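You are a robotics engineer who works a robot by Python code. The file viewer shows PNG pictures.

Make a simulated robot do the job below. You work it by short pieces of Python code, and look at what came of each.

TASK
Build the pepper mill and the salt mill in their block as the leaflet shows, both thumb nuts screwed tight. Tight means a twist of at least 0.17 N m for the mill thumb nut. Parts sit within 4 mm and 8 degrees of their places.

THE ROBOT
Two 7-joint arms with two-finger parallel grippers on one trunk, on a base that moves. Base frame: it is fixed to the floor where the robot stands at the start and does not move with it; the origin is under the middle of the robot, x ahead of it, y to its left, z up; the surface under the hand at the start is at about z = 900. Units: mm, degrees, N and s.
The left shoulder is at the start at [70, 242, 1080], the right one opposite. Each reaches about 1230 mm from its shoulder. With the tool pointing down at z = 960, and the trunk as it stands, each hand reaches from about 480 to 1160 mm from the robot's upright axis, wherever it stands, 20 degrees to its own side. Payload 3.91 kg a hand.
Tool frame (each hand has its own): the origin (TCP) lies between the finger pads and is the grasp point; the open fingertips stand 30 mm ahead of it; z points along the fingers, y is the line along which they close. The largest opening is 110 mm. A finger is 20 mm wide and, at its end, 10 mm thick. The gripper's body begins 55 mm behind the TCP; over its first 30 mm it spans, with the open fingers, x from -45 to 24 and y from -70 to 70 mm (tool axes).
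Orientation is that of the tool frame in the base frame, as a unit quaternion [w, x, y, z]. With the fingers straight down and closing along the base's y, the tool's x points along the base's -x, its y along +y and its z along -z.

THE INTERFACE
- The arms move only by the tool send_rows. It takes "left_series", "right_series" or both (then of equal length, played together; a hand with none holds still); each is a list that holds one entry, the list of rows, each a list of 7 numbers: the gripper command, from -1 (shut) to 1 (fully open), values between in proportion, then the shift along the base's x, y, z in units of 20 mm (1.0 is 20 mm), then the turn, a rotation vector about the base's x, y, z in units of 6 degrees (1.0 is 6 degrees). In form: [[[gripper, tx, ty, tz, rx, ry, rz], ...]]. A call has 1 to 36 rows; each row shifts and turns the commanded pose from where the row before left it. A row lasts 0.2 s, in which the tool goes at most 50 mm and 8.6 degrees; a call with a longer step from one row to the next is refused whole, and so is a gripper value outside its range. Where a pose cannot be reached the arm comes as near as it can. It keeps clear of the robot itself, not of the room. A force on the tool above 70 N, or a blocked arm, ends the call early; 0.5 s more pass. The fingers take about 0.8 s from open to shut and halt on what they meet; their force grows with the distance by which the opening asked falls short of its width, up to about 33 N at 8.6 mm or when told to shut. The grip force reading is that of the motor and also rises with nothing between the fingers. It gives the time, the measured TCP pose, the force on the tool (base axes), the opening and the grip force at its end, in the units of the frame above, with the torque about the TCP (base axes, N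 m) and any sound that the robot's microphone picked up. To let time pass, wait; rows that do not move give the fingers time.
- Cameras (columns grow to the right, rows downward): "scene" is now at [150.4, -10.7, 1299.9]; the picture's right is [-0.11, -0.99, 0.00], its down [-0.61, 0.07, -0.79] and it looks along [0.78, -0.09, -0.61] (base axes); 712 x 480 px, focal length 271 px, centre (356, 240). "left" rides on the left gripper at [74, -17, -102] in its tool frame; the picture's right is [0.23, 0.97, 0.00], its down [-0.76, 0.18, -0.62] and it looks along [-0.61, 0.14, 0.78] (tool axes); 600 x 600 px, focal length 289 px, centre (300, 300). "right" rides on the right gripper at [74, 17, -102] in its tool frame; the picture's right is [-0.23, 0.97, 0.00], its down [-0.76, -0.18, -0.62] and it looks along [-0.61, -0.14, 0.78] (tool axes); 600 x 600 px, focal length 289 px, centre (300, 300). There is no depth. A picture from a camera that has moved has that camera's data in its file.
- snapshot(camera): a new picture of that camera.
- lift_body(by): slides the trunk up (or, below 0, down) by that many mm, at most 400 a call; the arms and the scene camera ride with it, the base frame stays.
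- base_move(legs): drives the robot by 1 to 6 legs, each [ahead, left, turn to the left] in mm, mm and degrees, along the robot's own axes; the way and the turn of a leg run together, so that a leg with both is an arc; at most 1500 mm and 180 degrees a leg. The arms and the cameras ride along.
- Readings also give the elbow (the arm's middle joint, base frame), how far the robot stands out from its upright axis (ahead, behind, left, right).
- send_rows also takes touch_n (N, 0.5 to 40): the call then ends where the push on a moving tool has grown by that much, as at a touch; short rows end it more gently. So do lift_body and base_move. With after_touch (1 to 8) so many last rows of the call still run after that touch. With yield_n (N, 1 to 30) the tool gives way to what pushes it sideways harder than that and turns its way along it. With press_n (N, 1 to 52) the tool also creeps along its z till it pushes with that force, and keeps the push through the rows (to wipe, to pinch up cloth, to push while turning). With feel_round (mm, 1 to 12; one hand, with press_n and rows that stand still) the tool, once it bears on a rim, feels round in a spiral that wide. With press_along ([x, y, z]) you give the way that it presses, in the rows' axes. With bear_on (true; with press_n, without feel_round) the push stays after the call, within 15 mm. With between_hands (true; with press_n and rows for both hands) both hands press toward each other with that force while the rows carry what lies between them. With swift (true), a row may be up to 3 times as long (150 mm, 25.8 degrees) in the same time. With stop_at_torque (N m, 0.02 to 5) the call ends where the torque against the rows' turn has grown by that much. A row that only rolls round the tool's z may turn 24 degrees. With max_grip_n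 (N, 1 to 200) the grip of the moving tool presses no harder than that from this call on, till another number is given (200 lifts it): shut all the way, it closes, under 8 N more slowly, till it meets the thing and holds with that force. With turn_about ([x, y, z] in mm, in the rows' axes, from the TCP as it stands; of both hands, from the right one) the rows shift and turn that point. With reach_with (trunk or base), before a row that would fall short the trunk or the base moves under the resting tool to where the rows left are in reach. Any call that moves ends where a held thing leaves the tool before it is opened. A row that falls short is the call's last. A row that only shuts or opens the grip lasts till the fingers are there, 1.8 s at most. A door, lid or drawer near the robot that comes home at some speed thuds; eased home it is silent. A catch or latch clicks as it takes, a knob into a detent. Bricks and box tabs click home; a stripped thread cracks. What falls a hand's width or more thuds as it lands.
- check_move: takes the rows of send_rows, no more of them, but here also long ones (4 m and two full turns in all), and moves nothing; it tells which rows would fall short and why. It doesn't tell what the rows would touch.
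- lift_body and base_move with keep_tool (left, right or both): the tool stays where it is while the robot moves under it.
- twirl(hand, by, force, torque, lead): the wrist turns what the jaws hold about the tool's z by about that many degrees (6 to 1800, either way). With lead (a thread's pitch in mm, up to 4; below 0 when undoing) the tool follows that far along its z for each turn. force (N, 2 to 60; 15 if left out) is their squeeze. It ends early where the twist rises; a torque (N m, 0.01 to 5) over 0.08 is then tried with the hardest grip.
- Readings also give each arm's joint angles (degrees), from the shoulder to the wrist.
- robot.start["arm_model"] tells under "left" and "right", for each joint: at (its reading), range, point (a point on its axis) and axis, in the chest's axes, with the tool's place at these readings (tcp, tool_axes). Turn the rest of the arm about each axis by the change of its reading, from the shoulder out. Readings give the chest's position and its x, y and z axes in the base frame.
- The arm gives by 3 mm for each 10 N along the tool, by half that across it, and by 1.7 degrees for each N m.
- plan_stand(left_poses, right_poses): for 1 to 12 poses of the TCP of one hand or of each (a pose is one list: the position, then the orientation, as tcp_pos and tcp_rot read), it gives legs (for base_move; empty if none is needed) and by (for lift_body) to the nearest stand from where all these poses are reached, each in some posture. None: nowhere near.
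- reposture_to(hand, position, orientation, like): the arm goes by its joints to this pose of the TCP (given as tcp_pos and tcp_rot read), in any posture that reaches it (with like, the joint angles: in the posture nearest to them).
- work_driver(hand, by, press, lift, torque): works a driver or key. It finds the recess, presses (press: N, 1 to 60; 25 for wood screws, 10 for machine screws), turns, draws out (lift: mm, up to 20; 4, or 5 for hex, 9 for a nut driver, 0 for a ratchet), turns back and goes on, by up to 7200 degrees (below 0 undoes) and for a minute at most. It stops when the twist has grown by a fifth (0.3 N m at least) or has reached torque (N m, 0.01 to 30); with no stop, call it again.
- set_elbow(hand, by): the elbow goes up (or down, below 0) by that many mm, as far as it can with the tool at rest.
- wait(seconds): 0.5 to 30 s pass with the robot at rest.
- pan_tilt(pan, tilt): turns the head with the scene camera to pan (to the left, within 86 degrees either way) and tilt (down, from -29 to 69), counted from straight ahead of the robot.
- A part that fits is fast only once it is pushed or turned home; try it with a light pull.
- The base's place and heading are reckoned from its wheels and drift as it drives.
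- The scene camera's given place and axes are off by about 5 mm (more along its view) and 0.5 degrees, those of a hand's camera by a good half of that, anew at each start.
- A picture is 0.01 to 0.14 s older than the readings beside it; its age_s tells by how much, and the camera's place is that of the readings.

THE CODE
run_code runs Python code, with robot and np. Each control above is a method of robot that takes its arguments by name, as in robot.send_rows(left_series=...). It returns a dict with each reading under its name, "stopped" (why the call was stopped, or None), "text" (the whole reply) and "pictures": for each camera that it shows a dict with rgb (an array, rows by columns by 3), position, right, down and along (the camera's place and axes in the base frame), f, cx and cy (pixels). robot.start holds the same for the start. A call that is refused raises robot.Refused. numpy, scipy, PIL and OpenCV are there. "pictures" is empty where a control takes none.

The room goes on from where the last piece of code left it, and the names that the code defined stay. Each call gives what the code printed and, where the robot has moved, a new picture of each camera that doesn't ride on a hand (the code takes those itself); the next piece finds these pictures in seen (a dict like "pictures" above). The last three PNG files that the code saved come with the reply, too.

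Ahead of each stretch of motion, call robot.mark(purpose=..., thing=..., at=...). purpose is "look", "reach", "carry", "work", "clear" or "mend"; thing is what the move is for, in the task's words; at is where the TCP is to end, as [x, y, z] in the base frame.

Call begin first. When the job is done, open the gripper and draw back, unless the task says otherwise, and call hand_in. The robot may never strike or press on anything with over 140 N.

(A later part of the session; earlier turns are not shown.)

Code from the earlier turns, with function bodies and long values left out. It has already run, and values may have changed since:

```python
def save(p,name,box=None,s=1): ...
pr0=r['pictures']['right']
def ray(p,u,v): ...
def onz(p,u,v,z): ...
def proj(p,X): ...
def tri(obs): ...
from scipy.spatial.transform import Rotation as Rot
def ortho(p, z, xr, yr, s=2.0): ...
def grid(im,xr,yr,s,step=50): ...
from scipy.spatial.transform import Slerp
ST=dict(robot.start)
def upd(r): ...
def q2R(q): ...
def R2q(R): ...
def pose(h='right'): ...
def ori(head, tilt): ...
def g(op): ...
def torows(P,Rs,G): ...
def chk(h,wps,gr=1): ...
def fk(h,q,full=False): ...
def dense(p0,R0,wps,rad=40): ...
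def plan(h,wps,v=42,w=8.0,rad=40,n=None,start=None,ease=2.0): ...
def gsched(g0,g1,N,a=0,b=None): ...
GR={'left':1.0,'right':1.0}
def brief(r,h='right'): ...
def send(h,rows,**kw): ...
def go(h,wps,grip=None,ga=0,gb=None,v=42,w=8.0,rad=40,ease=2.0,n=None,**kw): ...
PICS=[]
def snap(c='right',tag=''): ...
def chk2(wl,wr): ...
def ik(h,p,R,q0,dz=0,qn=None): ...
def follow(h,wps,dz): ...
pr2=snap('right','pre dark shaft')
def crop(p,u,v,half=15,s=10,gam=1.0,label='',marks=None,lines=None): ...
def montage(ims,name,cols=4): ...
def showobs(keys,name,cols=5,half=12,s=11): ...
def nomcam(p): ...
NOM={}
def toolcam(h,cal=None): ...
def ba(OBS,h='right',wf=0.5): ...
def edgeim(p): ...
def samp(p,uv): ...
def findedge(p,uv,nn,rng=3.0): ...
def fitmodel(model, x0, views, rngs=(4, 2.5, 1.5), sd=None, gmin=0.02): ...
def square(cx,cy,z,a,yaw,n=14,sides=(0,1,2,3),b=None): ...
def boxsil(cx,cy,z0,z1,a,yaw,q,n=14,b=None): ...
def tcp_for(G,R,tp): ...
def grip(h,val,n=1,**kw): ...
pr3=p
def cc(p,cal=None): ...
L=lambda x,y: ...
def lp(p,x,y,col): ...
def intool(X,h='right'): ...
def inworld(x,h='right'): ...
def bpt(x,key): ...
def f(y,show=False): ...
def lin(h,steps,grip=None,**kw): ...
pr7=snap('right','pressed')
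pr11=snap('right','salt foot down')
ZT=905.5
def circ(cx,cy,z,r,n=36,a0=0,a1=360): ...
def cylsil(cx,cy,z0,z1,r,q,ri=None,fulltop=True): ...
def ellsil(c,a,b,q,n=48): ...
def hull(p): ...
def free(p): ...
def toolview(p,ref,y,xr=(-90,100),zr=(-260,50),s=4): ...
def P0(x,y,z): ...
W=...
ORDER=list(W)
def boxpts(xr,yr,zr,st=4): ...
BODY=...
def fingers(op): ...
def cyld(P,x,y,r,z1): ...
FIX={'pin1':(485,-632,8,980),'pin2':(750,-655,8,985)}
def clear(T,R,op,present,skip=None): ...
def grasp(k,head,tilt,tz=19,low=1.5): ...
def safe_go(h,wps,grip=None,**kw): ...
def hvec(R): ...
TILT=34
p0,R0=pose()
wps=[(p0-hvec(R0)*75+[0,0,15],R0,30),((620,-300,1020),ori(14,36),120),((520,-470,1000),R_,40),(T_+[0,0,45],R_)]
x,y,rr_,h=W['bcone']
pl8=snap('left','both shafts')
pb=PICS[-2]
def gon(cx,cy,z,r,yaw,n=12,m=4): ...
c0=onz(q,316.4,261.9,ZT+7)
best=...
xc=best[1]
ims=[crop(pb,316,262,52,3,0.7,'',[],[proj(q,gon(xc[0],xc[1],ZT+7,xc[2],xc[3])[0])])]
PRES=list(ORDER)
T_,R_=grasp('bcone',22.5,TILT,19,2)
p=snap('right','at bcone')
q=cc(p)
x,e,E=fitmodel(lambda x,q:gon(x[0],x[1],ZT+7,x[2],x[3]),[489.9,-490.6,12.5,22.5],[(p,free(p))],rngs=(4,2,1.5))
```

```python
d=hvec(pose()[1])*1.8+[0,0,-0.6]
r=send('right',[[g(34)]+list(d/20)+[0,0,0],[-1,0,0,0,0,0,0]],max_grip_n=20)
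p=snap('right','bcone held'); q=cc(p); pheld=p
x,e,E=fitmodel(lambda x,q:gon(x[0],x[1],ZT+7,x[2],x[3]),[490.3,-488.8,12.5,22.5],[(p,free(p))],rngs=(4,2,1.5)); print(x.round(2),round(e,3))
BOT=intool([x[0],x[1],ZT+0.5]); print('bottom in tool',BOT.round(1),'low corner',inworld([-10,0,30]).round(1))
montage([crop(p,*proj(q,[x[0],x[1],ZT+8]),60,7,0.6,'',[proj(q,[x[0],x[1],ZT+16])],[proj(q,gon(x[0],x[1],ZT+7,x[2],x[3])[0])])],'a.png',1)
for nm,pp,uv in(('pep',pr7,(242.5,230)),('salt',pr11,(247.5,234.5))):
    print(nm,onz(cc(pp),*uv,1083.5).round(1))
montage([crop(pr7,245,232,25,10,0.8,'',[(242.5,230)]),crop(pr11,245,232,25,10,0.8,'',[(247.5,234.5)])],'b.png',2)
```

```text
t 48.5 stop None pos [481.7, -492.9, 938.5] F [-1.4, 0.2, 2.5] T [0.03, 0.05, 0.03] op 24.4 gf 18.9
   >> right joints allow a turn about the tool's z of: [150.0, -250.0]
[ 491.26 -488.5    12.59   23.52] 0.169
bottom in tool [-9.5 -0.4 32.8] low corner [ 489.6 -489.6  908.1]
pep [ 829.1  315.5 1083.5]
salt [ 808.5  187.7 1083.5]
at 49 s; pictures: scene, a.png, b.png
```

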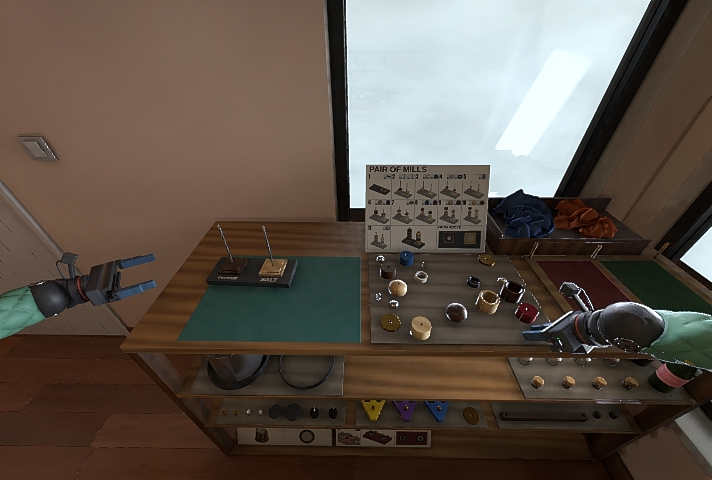

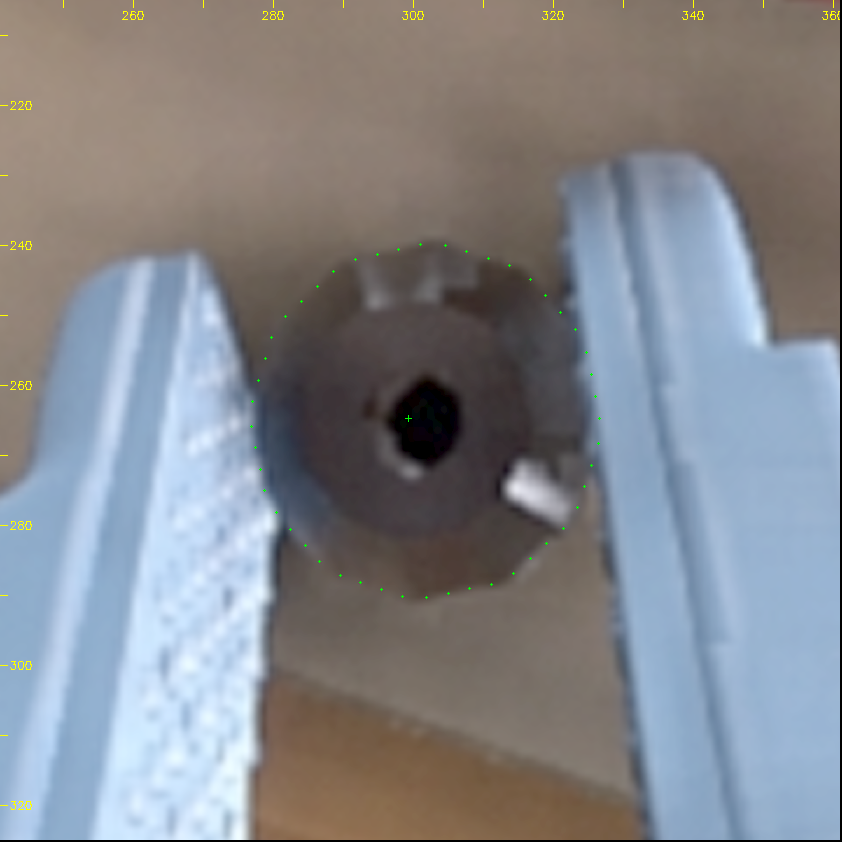

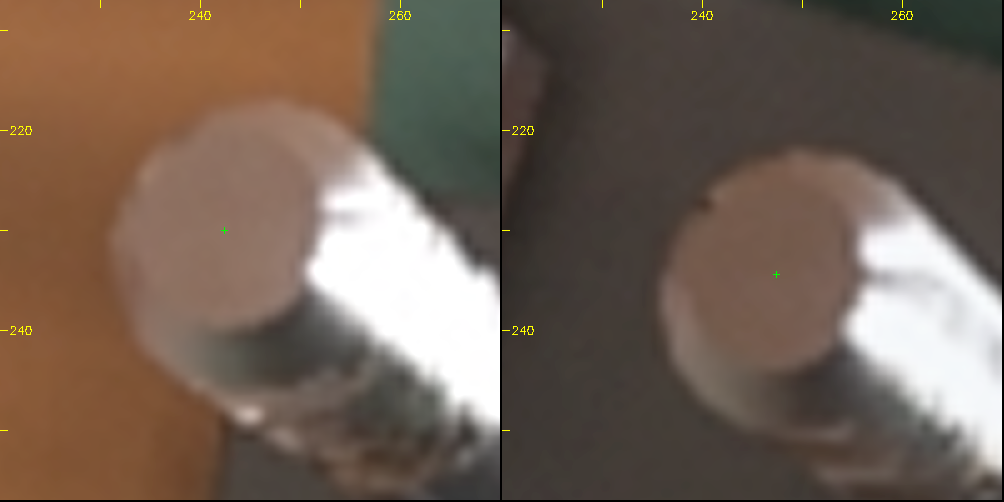

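```python
TIP={'pep':np.array([829.6,315.2,1083.5]),'salt':np.array([808.5,187.7,1083.5])}
ZF=927.8
def heading(R): h=hvec(R); return np.degrees(np.arctan2(h[1],h[0]))
def carry(mill,thing,head=5,gap=8,seat=0,lift=70,via=None):
    global RUP
    p0,R0=pose(); RUP=R0.inv().apply([0,0,1.])
    R_=Rot.from_euler('z',head-heading(R0),degrees=True)*R0
    T_=tcp_for(TIP[mill]+[0,0,gap],R_,BOT)
    robot.mark(purpose='carry',thing=thing,at=tcp_for([*TIP[mill][:2],ZF+seat],R_,BOT).round(1).tolist())
    wps=[(p0+[0,0,lift],R0,40)]+[(v,Slerp([0,1],Rot.concatenate([R0,R_]))(0.4),150) for v in(via or [])]+[(T_+[-25,-45,20],R_,40),(T_,R_)]
    r=safe_go('right',wps,v=45,ease=3)
    print('aim',T_.round(1),'bottom-tip',(inworld(BOT)-TIP[mill]).round(1),'lean',np.degrees(pose()[1].apply(RUP)[:2]).round(2),ST['right_joint angles'])
def look(mill,r0=12.5,h=16,half=40):
    a=snap('right','over '+mill); b=snap('left','over '+mill); B=inworld(BOT); qa=cc(a); qb=cc(b); t=TIP[mill]
    i1=crop(a,*proj(qa,B),half,int(800/2/half),0.6,'right',[proj(qa,t)],[proj(qa,circ(*B,3.5)[0]),proj(qa,circ(*(B+[0,0,h]),3.5)[0]),proj(qa,circ(*B,r0)[0])])
    i2=crop(b,*proj(qb,B+[0,0,3]),40,10,0.6,'left',[proj(qb,t),proj(qb,B)],[proj(qb,circ(*B,r0)[0])])
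    montage([i1,i2],'a.png',2); return a,b
carry('pep','pepper mill grinding cone',head=5,via=[(640,-300,1070)])
a,b=look('pep'); save(a,'b.png',(0,0,600,380),2)
```

```text
t 54.0 stop None pos [817.6, 314.2, 1121.1] F [-0.9, -0.4, -0.8] T [0.03, -0.02, -0.01] op 24.4 gf 18.8
   >> right joints allow a turn about the tool's z of: [110.0, -260.0]
aim [ 819.2  313.9 1124. ] bottom-tip [-1.6  0.1  5.1] lean [0.14 0.24] [83.3, -1.6, -83.2, 82.6, -131.3, 88.5, 77.1]
at 54 s; pictures: scene, a.png, b.png
```

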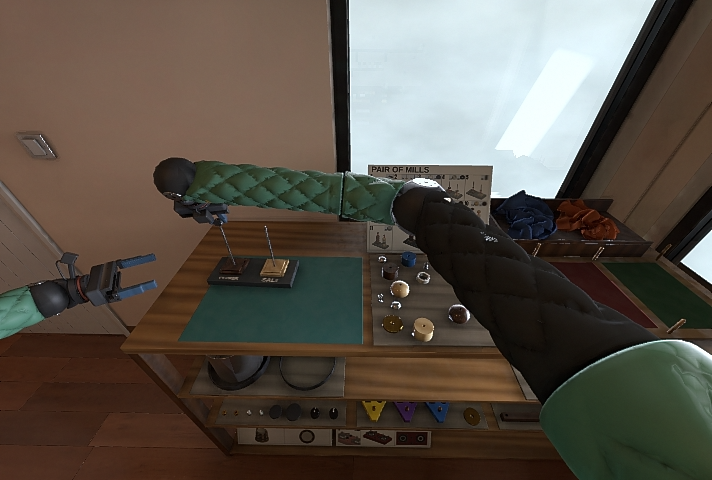

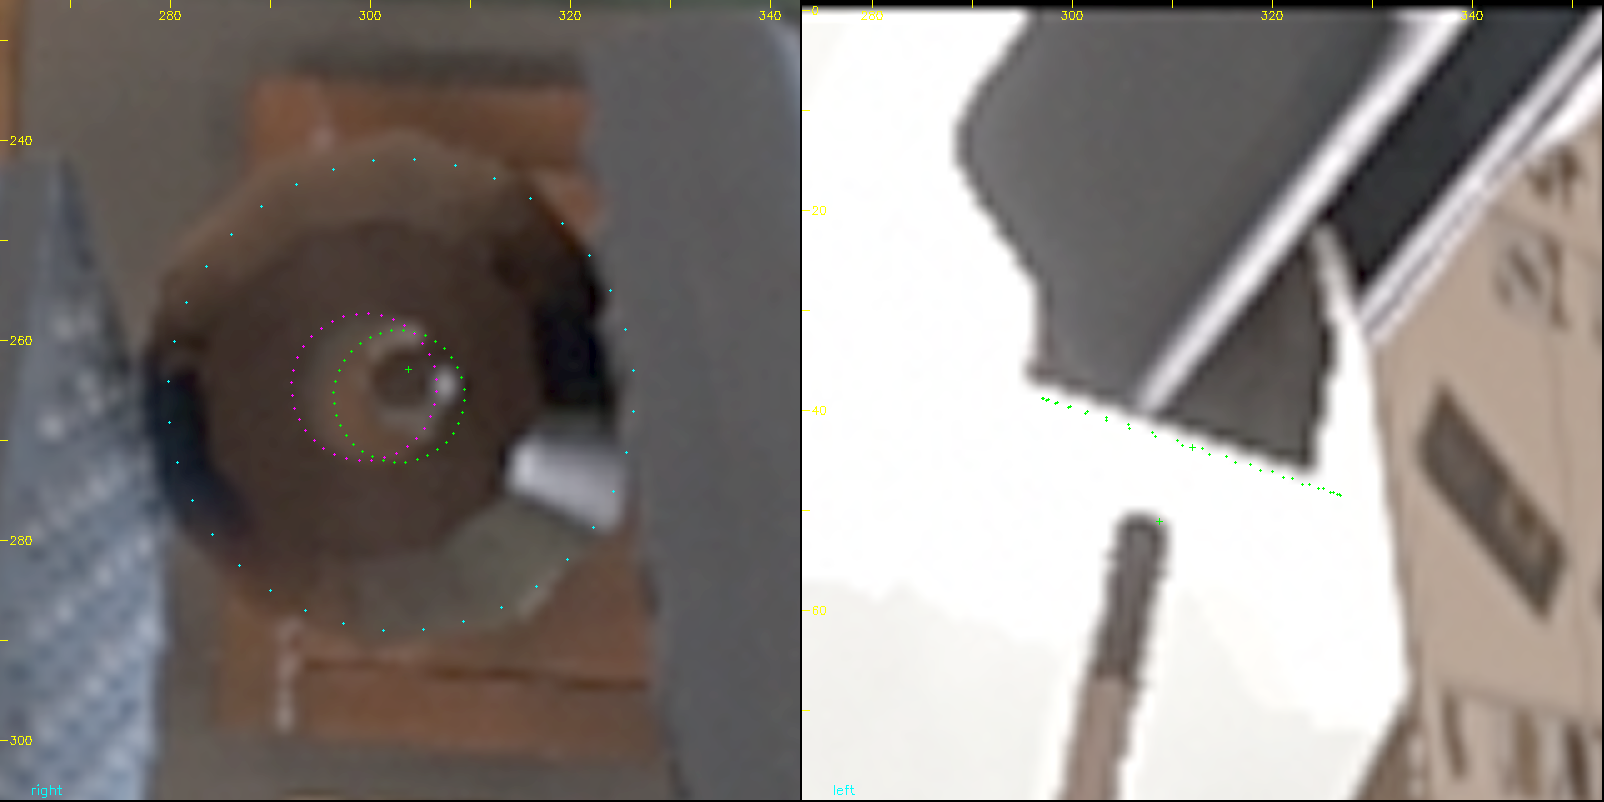

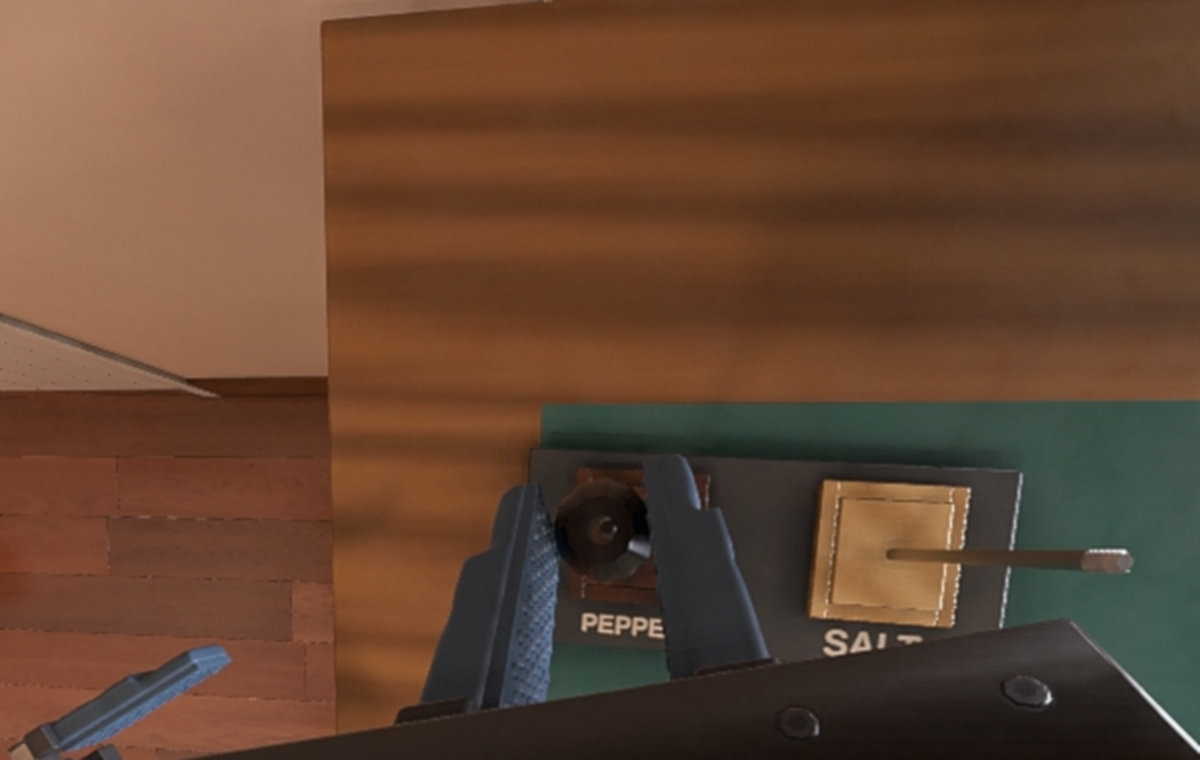

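```python
def thread(d,zend,touch=5,first=3.0,step=5.0):
    B=inworld(BOT); dz=B[2]-zend
    n=int(np.ceil((dz-first)/step))
    r=lin('right',[((d[0],d[1],-first),2),((0,0,-(dz-first)),n)],touch_n=touch)
    print('bottom now',inworld(BOT).round(1),'asked',round(zend,1)); return r
B=inworld(BOT); t=onz(cc(a),303.4,263.8,B[2]-7); d=t-B; print(d.round(2))
r=thread(d,ZF+3)
a=snap('right','cone down'); b=snap('left','cone down')
save(a,'a.png',(0,0,600,380),2); save(b,'b.png',(200,0,450,280),4)
```

```text
[ 1.27  0.32 -7.  ]
t 61.1 stop None pos [819.5, 314.4, 963.6] F [-0.1, 0.2, 0.2] T [0.01, 0.0, 0.02] op 24.4 gf 19.0
   >> right joints allow a turn about the tool's z of: [110.0, -270.0]
bottom now [829.9 315.5 931.1] asked 930.8
at 61 s; pictures: scene, a.png, b.png
```

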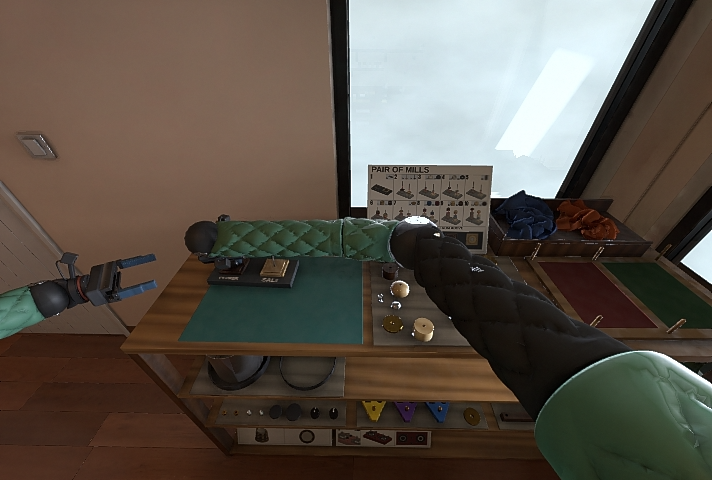

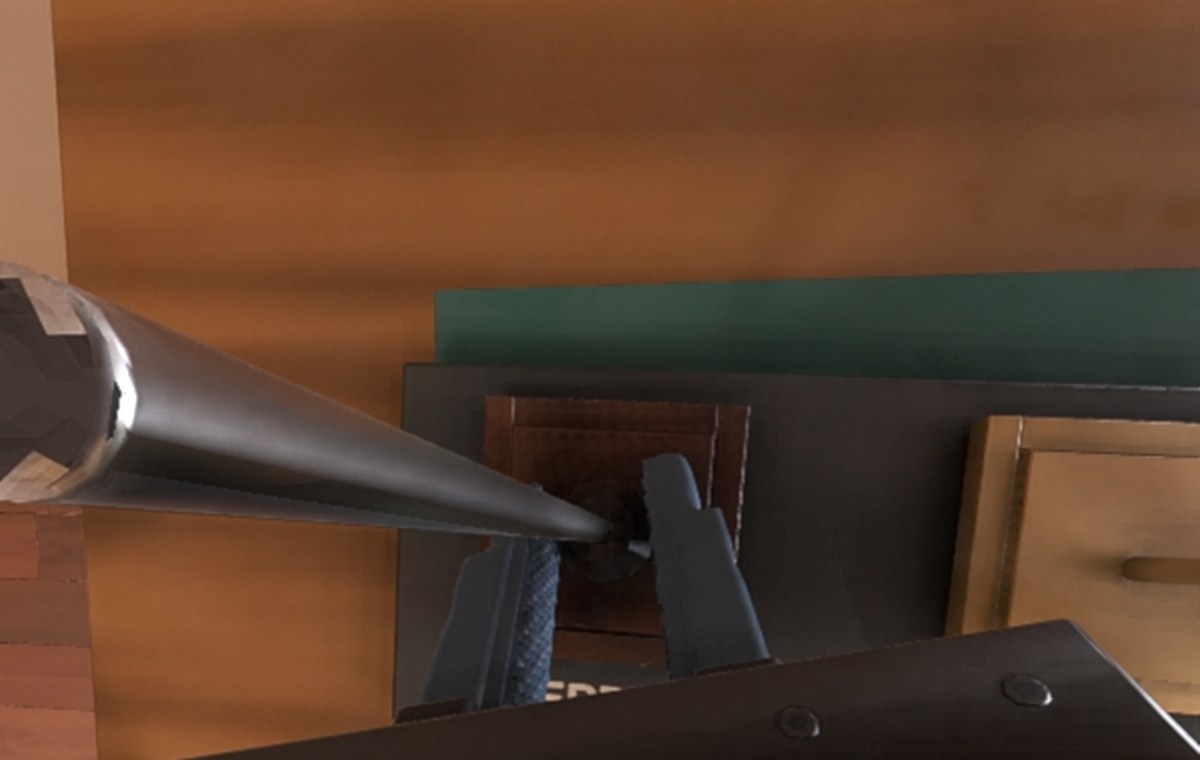

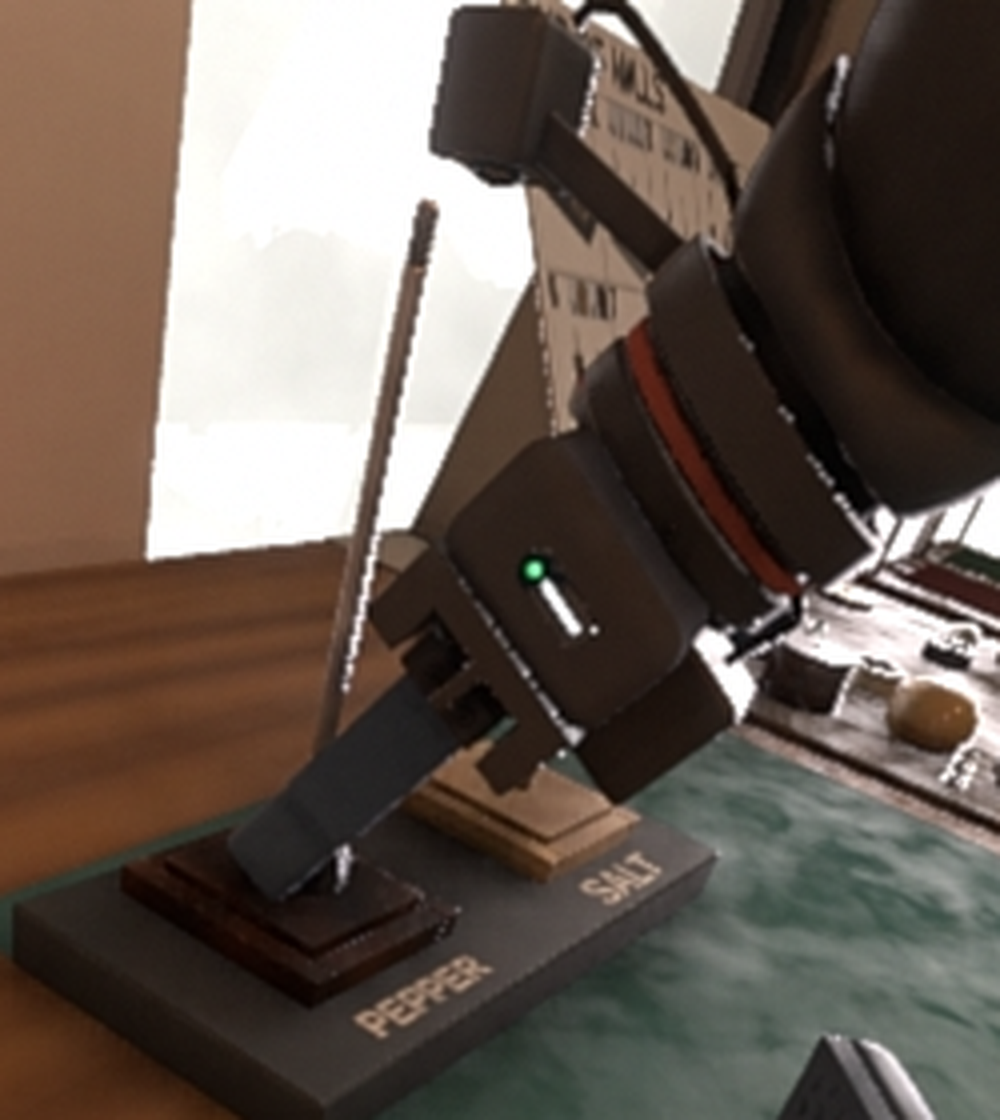

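```python
r=lin('right',[((0,0,-6),3)],touch_n=3); print(inworld(BOT).round(1))
CAMB=boxpts((-13,13),(-13,13),(-28,2))@NOM['right'][1].T+NOM['right'][0]
STK={'pep':[(12.5,16)],'salt':[]}
def pathclear(wps,op,skip=None,v=30,held=None):
    P,Q=plan('right',wps,v=12,w=4,ease=0.01); pts=np.vstack([BODY[::3],fingers(op)[::2],CAMB[::2]]+([held] if held is not None else [])); out={}
    for p_,R in zip(P,Q):
        X=R.apply(pts)+p_
        L=[(cyld(X,*W[k][:3],ZT+W[k][3]),k) for k in PRES if k!=skip]+[(cyld(X,*v_),k) for k,v_ in FIX.items()]
        for m,t in TIP.items():
            L.append((cyld(X,t[0],t[1],3,t[2]),m+' rod'))
            L+=[(cyld(X,t[0],t[1],r_,ZF+z_),m+' stack') for r_,z_ in STK[m]]
        L.append(((851-(X[:,1]+375)*-0.112+(X[:,2]-912)*0.48-X[:,0]+np.maximum(X[:,1]+110,0)*3).min()*0.9,'leaflet'))
        for d_,k in L: out[k]=min(out.get(k,1e9),d_)
    return [(k,round(float(d_),1)) for k,d_ in sorted(out.items(),key=lambda a:a[1])[:5]]
def release(thing,op):
    p0,R0=pose()
    robot.mark(purpose='clear',thing=thing,at=(p0-hvec(R0)*85+[0,0,30]).round(1).tolist())
    return lin('right',[((0,0,0),2)],grip=g(op))
def fetch(k,thing,head,op,low=2,tz=16,hover=45,tilt=None,via=None,back=(85,30),minc=3):
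    p0,R0=pose(); T_,R_=grasp(k,head,TILT if tilt is None else tilt,tz,low)
    H=T_+[0,0,hover]
    wps=[(p0-hvec(R0)*back[0]+[0,0,back[1]],R0,30)]+[(v,Slerp([0,1],Rot.concatenate([R0,R_]))(0.6),120) for v in(via or [])]+[(H+[0,35,25],R_,35),(H,R_)]
    c1=pathclear(wps,max(op,ST['right_opening']),k); print('path',c1,'grasp',clear(T_,R_,op,PRES,k))
    if c1[0][1]<minc: raise RuntimeError('tight path')
    robot.mark(purpose='reach',thing=thing,at=T_.round(1).tolist())
    r=safe_go('right',wps,g(op),v=45,ease=3,ga=4); print('aim',H.round(1),ST['right_joint angles'])
    return snap('right','pre '+k)
PRES.remove('bcone')
release('pepper mill grinding cone',40)
p=fetch('wcone','salt mill grinding cone',-7,40,hover=50); q=cc(p); x,y=W['wcone'][:2]
best=None
for yw in(0,8,15,23):
    xx,e,E=fitmodel(lambda x,q:gon(x[0],x[1],ZT+7,x[2],x[3]),[x,y,12.5,yw],[(p,free(p))],rngs=(5,3,2,1.5)); print(xx.round(2),round(e,3))
    if best is None or e<best[0]: best=(e,xx)
xc=best[1]
md=lambda x,q: cylsil(x[0],x[1],ZT,ZT+x[2],x[3],q,x[4])
montage([crop(p,*proj(q,[x,y,ZT+8]),40,10,0.9,'',[proj(q,[xc[0],xc[1],ZT+16])],[proj(q,gon(xc[0],xc[1],ZT+7,xc[2],xc[3])[0])]),crop(p,310,270,133,3,0.7,'',[],[proj(q,md(W['dtube'][:2]+[40,26,20],q)[0])])],'a.png',2)
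b=snap('left'); save(b,'b.png',(200,130,400,280),5)
```

```text
t 62.0 stop stopped in row 2 (right hand): the force on the tool changed by as much as was asked; the commanded pose now lies on the row's line, as far along as the tool got pos [820.4, 313.4, 963.4] F [0.2, 0.4, 0.3] T [0.02, 0.0, -0.02] op 24.4 gf 18.9
   >> right joints allow a turn about the tool's z of: [110.0, -270.0] | stopped in row 2 (right hand): the force on the tool changed by as much as was asked; the commanded pose now lies on the row's line, as far along as the tool got
[830.8 314.5 930.9]
t 63.5 stop None pos [820.9, 313.1, 963.6] F [0.2, 0.4, -0.5] T [-0.01, -0.03, 0.02] op 40.5 gf 0.0
   >> right joints allow a turn about the tool's z of: [110.0, -270.0]
path [('pep stack', 6.2), ('pep rod', 9.7), ('dtube', 33.4), ('lhead', 35.0), ('dup', 46.6)] grasp (np.float64(7.5690221180114525), 'dtube')
t 69.4 stop None pos [664.3, -515.7, 988.1] F [0.2, -0.2, 0.7] T [0.0, -0.02, 0.0] op 40.5 gf 0.1
   >> right joints allow a turn about the tool's z of: [110.0, -230.0]
aim [ 665.5 -514.4  988. ] [69.6, 84.7, -86.7, 122.3, -130.5, 54.8, 58.3]
[ 673.82 -517.38   13.     -8.49] 0.114
[ 673.82 -517.38   13.     21.51] 0.114
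[ 673.82 -517.38   13.     21.5 ] 0.116
[ 673.82 -517.38   13.01   21.47] 0.116
at 69 s; pictures: scene, a.png, b.png
```

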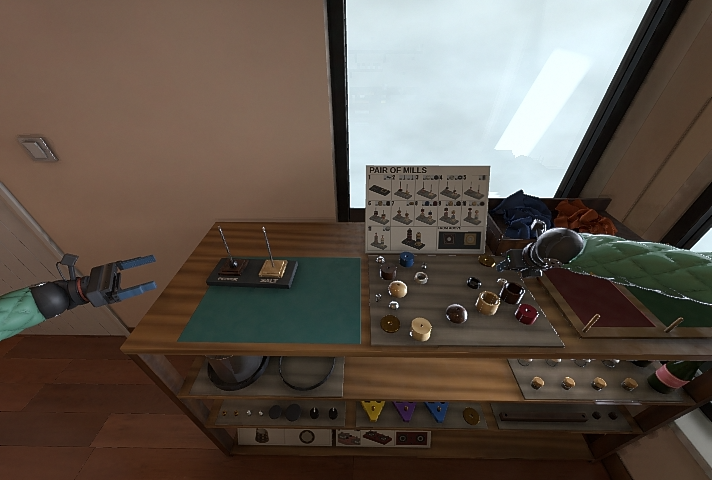

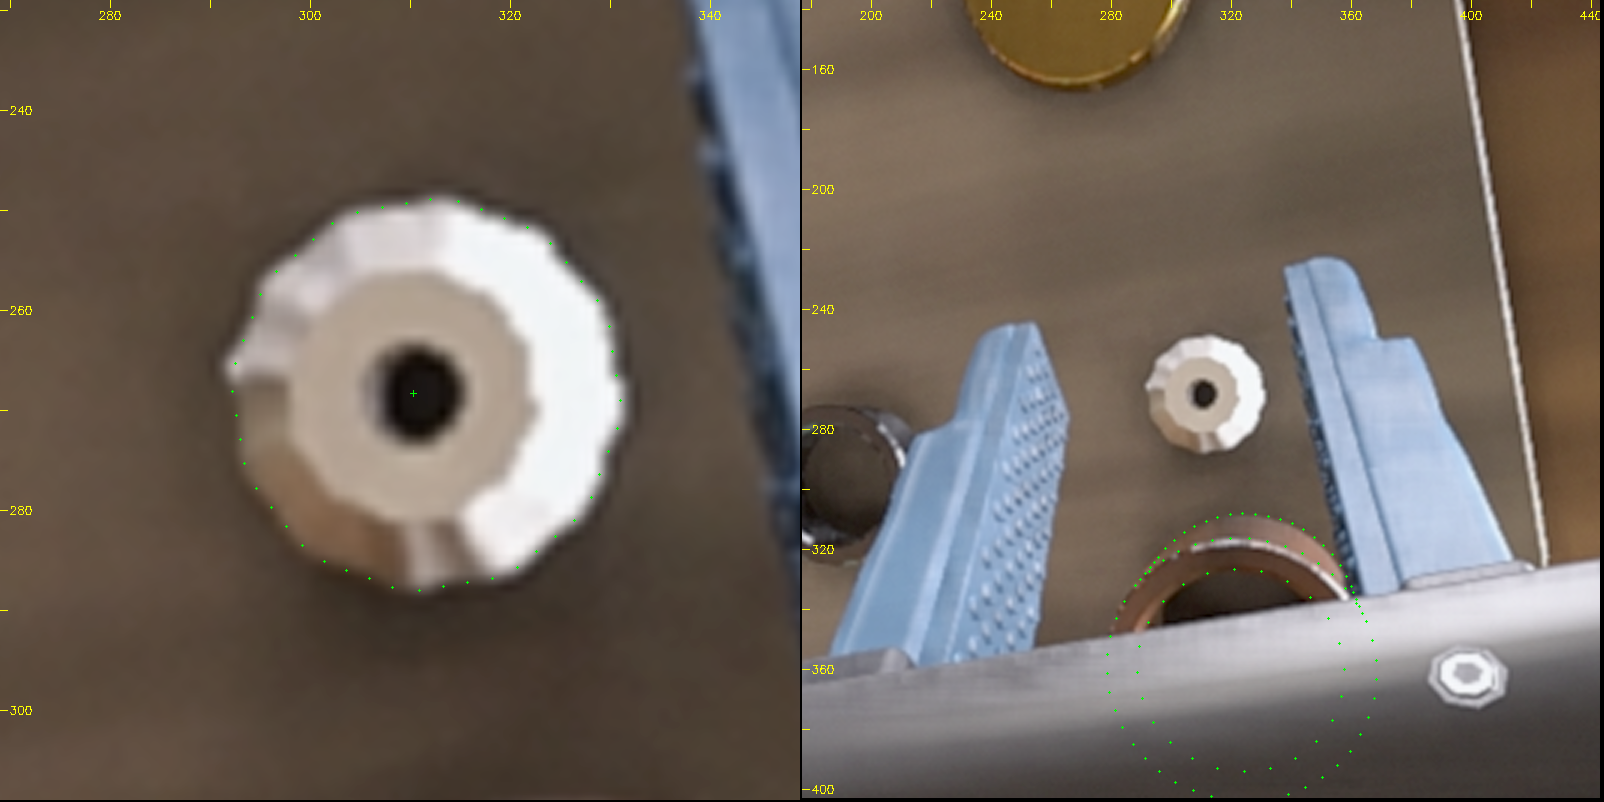

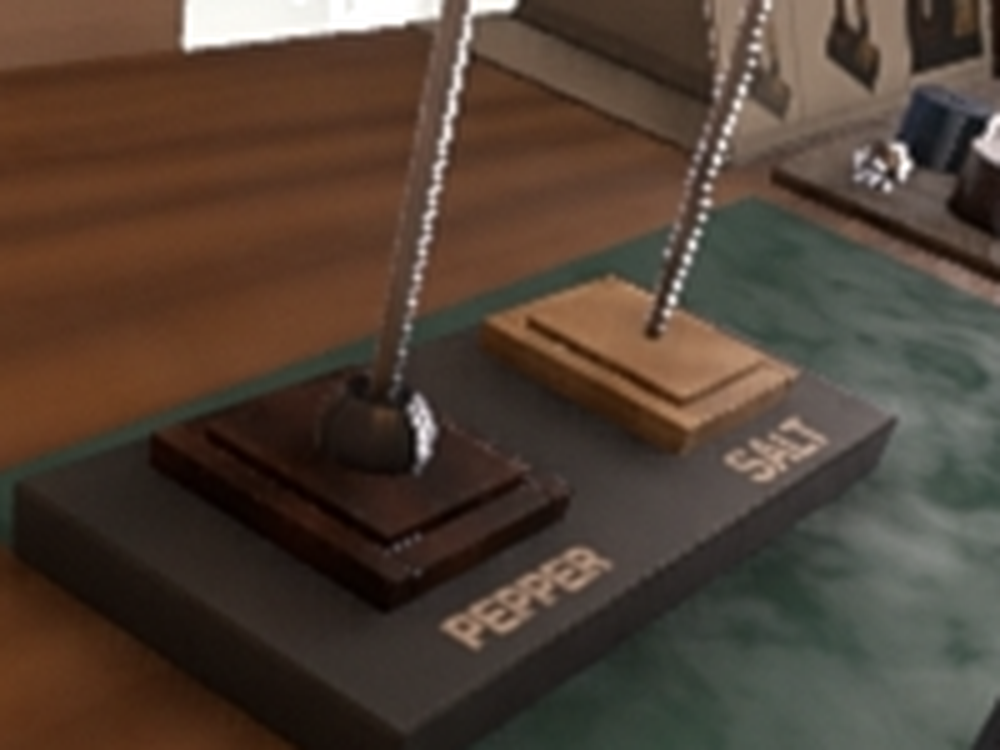

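```python
ZF=930.4
def descend(k,thing,head,op,low=3.3,tz=16,tilt=None,minc=2,touch=5):
    T_,R_=grasp(k,head,TILT if tilt is None else tilt,tz,low); c_=clear(T_,R_,op,PRES,k); print('clear',c_)
    if c_[0]<minc: raise RuntimeError('tight')
    robot.mark(purpose='reach',thing=thing,at=T_.round(1).tolist())
    z=pose()[0][2]-T_[2]
    r=go('right',[(T_+[0,0,z*0.6],R_,8),(T_,R_)],grip=g(op),v=8,w=3,ease=1.0,touch_n=touch); print('aim',T_.round(1))
    return r
def fitcone(p,x0,yaw):
    x,e,E=fitmodel(lambda x,q:gon(x[0],x[1],ZT+7,x[2],x[3]),[x0[0],x0[1],12.7,yaw],[(p,free(p))],rngs=(5,3,2,1.5)); print('cone',x.round(2),round(e,3)); return x
W['wcone'][:2]=[673.8,-517.0]
r=descend('wcone','salt mill grinding cone',-8.5,38)
p=snap('right','at wcone'); x=fitcone(p,W['wcone'],-8.5); e=intool([x[0],x[1],ZT+20.5]); print('in tool',e.round(1),'low',inworld([-10,0,30]).round(1))
if not r['stopped'] and abs(e[1])<2.5 and abs(e[0])<2.5:
    r=send('right',[[-1,0,0,0,0,0,0]],max_grip_n=20)
    p=snap('right','wcone held'); q=cc(p); x=fitcone(p,x,-8.5)
    BOT=intool([x[0],x[1],ZT+0.5]); print('bottom in tool',BOT.round(1))
q=cc(p); montage([crop(p,*proj(q,[x[0],x[1],ZT+8]),70,6,0.9,'',[proj(q,[x[0],x[1],ZT+16])],[proj(q,gon(x[0],x[1],ZT+7,x[2],x[3])[0])])],'a.png',1)
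```

```text
clear (np.float64(7.596278464548064), 'dtube')
t 71.9 stop None pos [665.6, -514.5, 939.4] F [0.5, 0.0, 0.0] T [0.02, 0.01, -0.04] op 38.8 gf 0.1
   >> right joints allow a turn about the tool's z of: [110.0, -240.0]
aim [ 665.  -515.7  939.3]
cone [ 674.69 -516.38   12.98   -8.62] 0.095
in tool [ 0.2  0.5 16.3] low [ 674.  -515.8  908.9]
t 73.0 stop None pos [665.9, -513.3, 939.9] F [-0.3, 0.3, -0.2] T [-0.01, -0.01, 0.01] op 24.5 gf 18.7
   >> right joints allow a turn about the tool's z of: [110.0, -240.0]
cone [ 675.18 -514.21   13.02   -7.04] 0.118
bottom in tool [-11.4  -0.3  33.3]
at 73 s; pictures: scene, a.png
```

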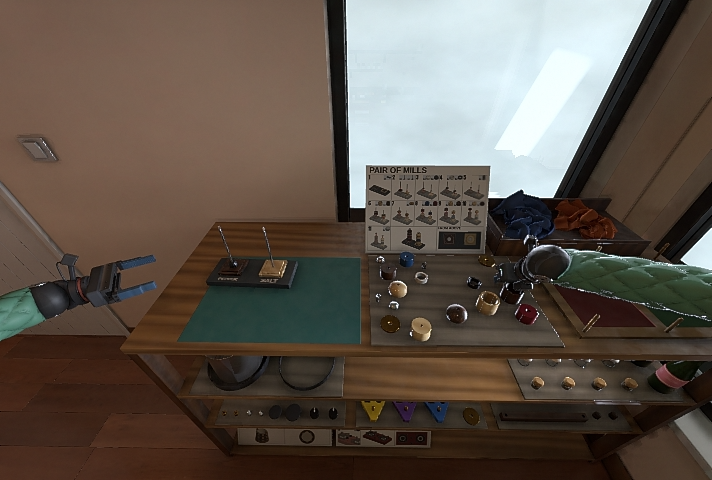

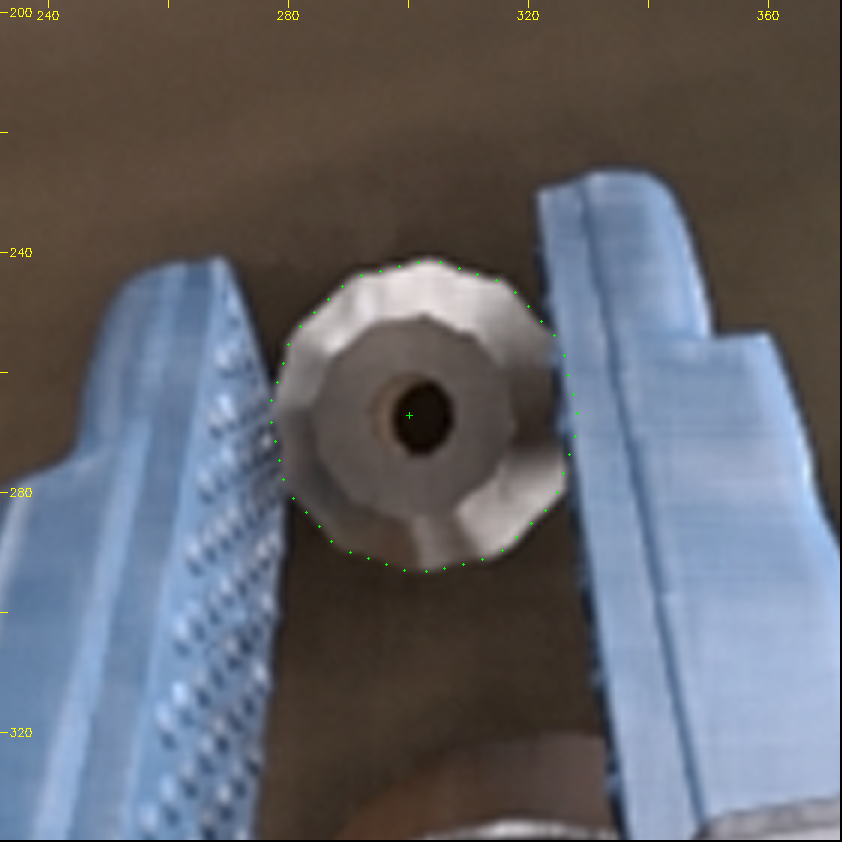

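```python
PRES.remove('wcone')
carry('salt','salt mill grinding cone',head=5,gap=9,lift=90)
a,b=look('salt')
```

```text
t 77.7 stop None pos [798.3, 185.4, 1126.5] F [0.7, 0.0, -0.1] T [0.03, 0.01, -0.04] op 24.5 gf 19.2
   >> right joints allow a turn about the tool's z of: [120.0, -270.0]
aim [ 799.3  186.4 1126.4] bottom-tip [-1.1 -0.9  9.1] lean [ 0.17 -0.26] [85.3, 12.6, -85.2, 98.4, -128.1, 87.7, 79.9]
at 78 s; pictures: scene, a.png
```

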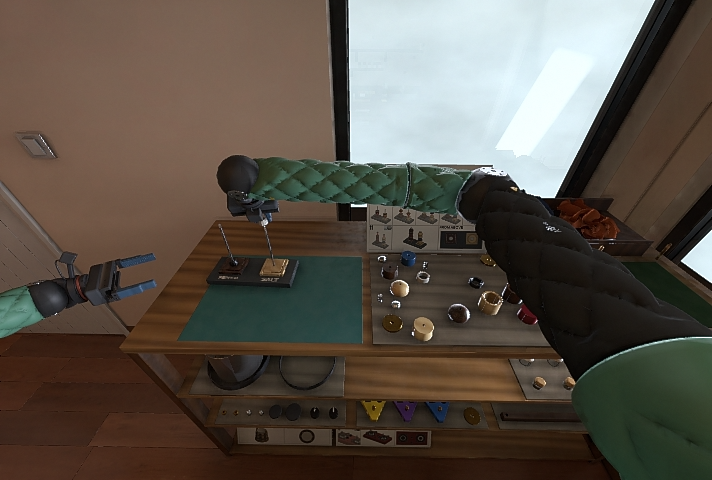

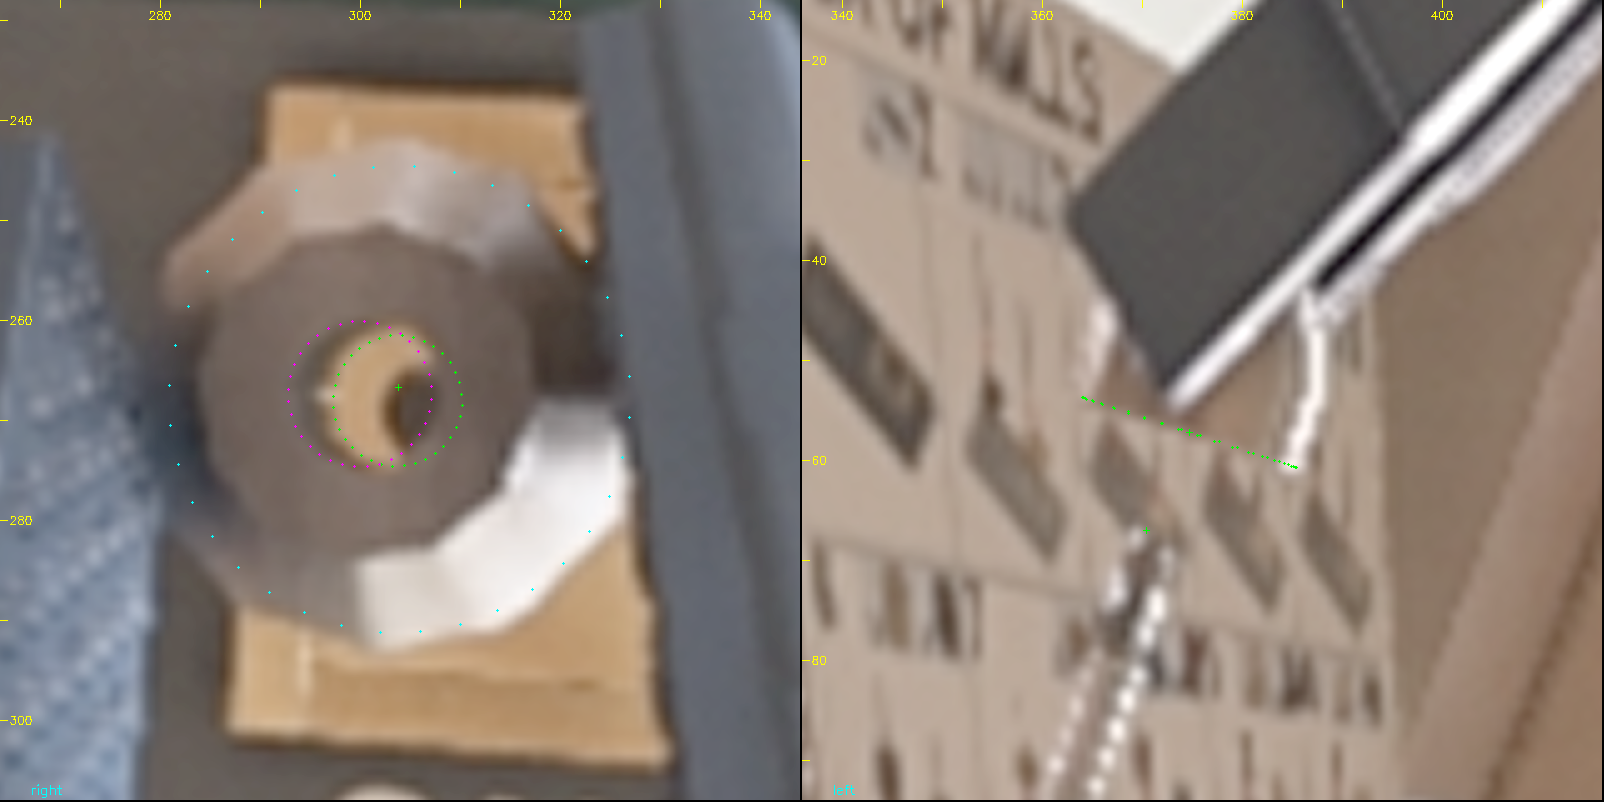

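```python
B=inworld(BOT); t=onz(cc(a),307.3,269.2,1082.5); d=t-B; print(t.round(1),d.round(2))
r=thread(d,ZF-2.5,touch=4,first=4)
B=inworld(BOT)
if B[2]<ZF+2:
    TIP['salt'][:2]=(TIP['salt'][:2]+t[:2])/2
    STK['salt']=[(12.5,16)]
    release('salt mill grinding cone',40)
    p=fetch('bring','pepper mill grinding ring',0,54,low=3.3,hover=50); q=cc(p)
    md=lambda x,q: cylsil(x[0],x[1],ZT,ZT+x[2],x[3],q,x[4])
    x,e,E=fitmodel(md,W['bring'][:2]+[12,19.2,13.6],[(p,free(p))],rngs=(5,3,2,1.5),sd=[5,5,1,1,1]); print(x.round(1),e)
    montage([crop(p,*proj(q,[x[0],x[1],ZT+8]),50,8,0.6,'',[],[proj(q,md(x,q)[0])]),crop(p,310,270,133,3,0.7,'',[],[proj(q,md(W['ltube'][:2]+[40,26,20],q)[0])])],'a.png',2)
b=snap('left'); save(b,'b.png',(200,130,400,280),5)
```

```text
[ 806.9  186.  1082.5] [ -0.52  -0.84 -10.08]
t 85.4 stop stopped in row 35 (right hand): the force on the tool changed by as much as was asked; the commanded pose now lies on the row's line, as far along as the tool got pos [798.3, 184.2, 963.5] F [0.3, -1.4, -0.5] T [-0.01, 0.02, -0.01] op 24.4 gf 19.5
   >> right joints allow a turn about the tool's z of: [110.0, -280.0] | stopped in row 35 (right hand): the force on the tool changed by as much as was asked; the commanded pose now lies on the row's line, as far along as the tool got
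bottom now [807.4 185.6 929.6] asked 927.9
t 86.7 stop None pos [798.8, 183.2, 965.5] F [-0.6, -0.4, 0.1] T [0.03, 0.03, 0.0] op 39.3 gf 0.1
   >> right joints allow a turn about the tool's z of: [110.0, -280.0]
path [('salt stack', 11.8), ('salt rod', 12.6), ('lhead', 35.7), ('dtube', 48.7), ('dup', 48.8)] grasp (np.float64(13.07805623876095), 'ltube')
t 91.8 stop None pos [671.9, -428.9, 988.4] F [0.5, -0.8, 0.4] T [-0.01, 0.02, -0.01] op 53.7 gf 0.0
   >> right joints allow a turn about the tool's z of: [110.0, -240.0]
aim [ 672.1 -429.   989.3] [73.7, 78.8, -90.8, 125.4, -132.2, 57.5, 59.6]
[ 680.7 -429.6   11.9   16.7   13.3] 0.13751748358658508
at 92 s; pictures: scene, a.png, b.png
```

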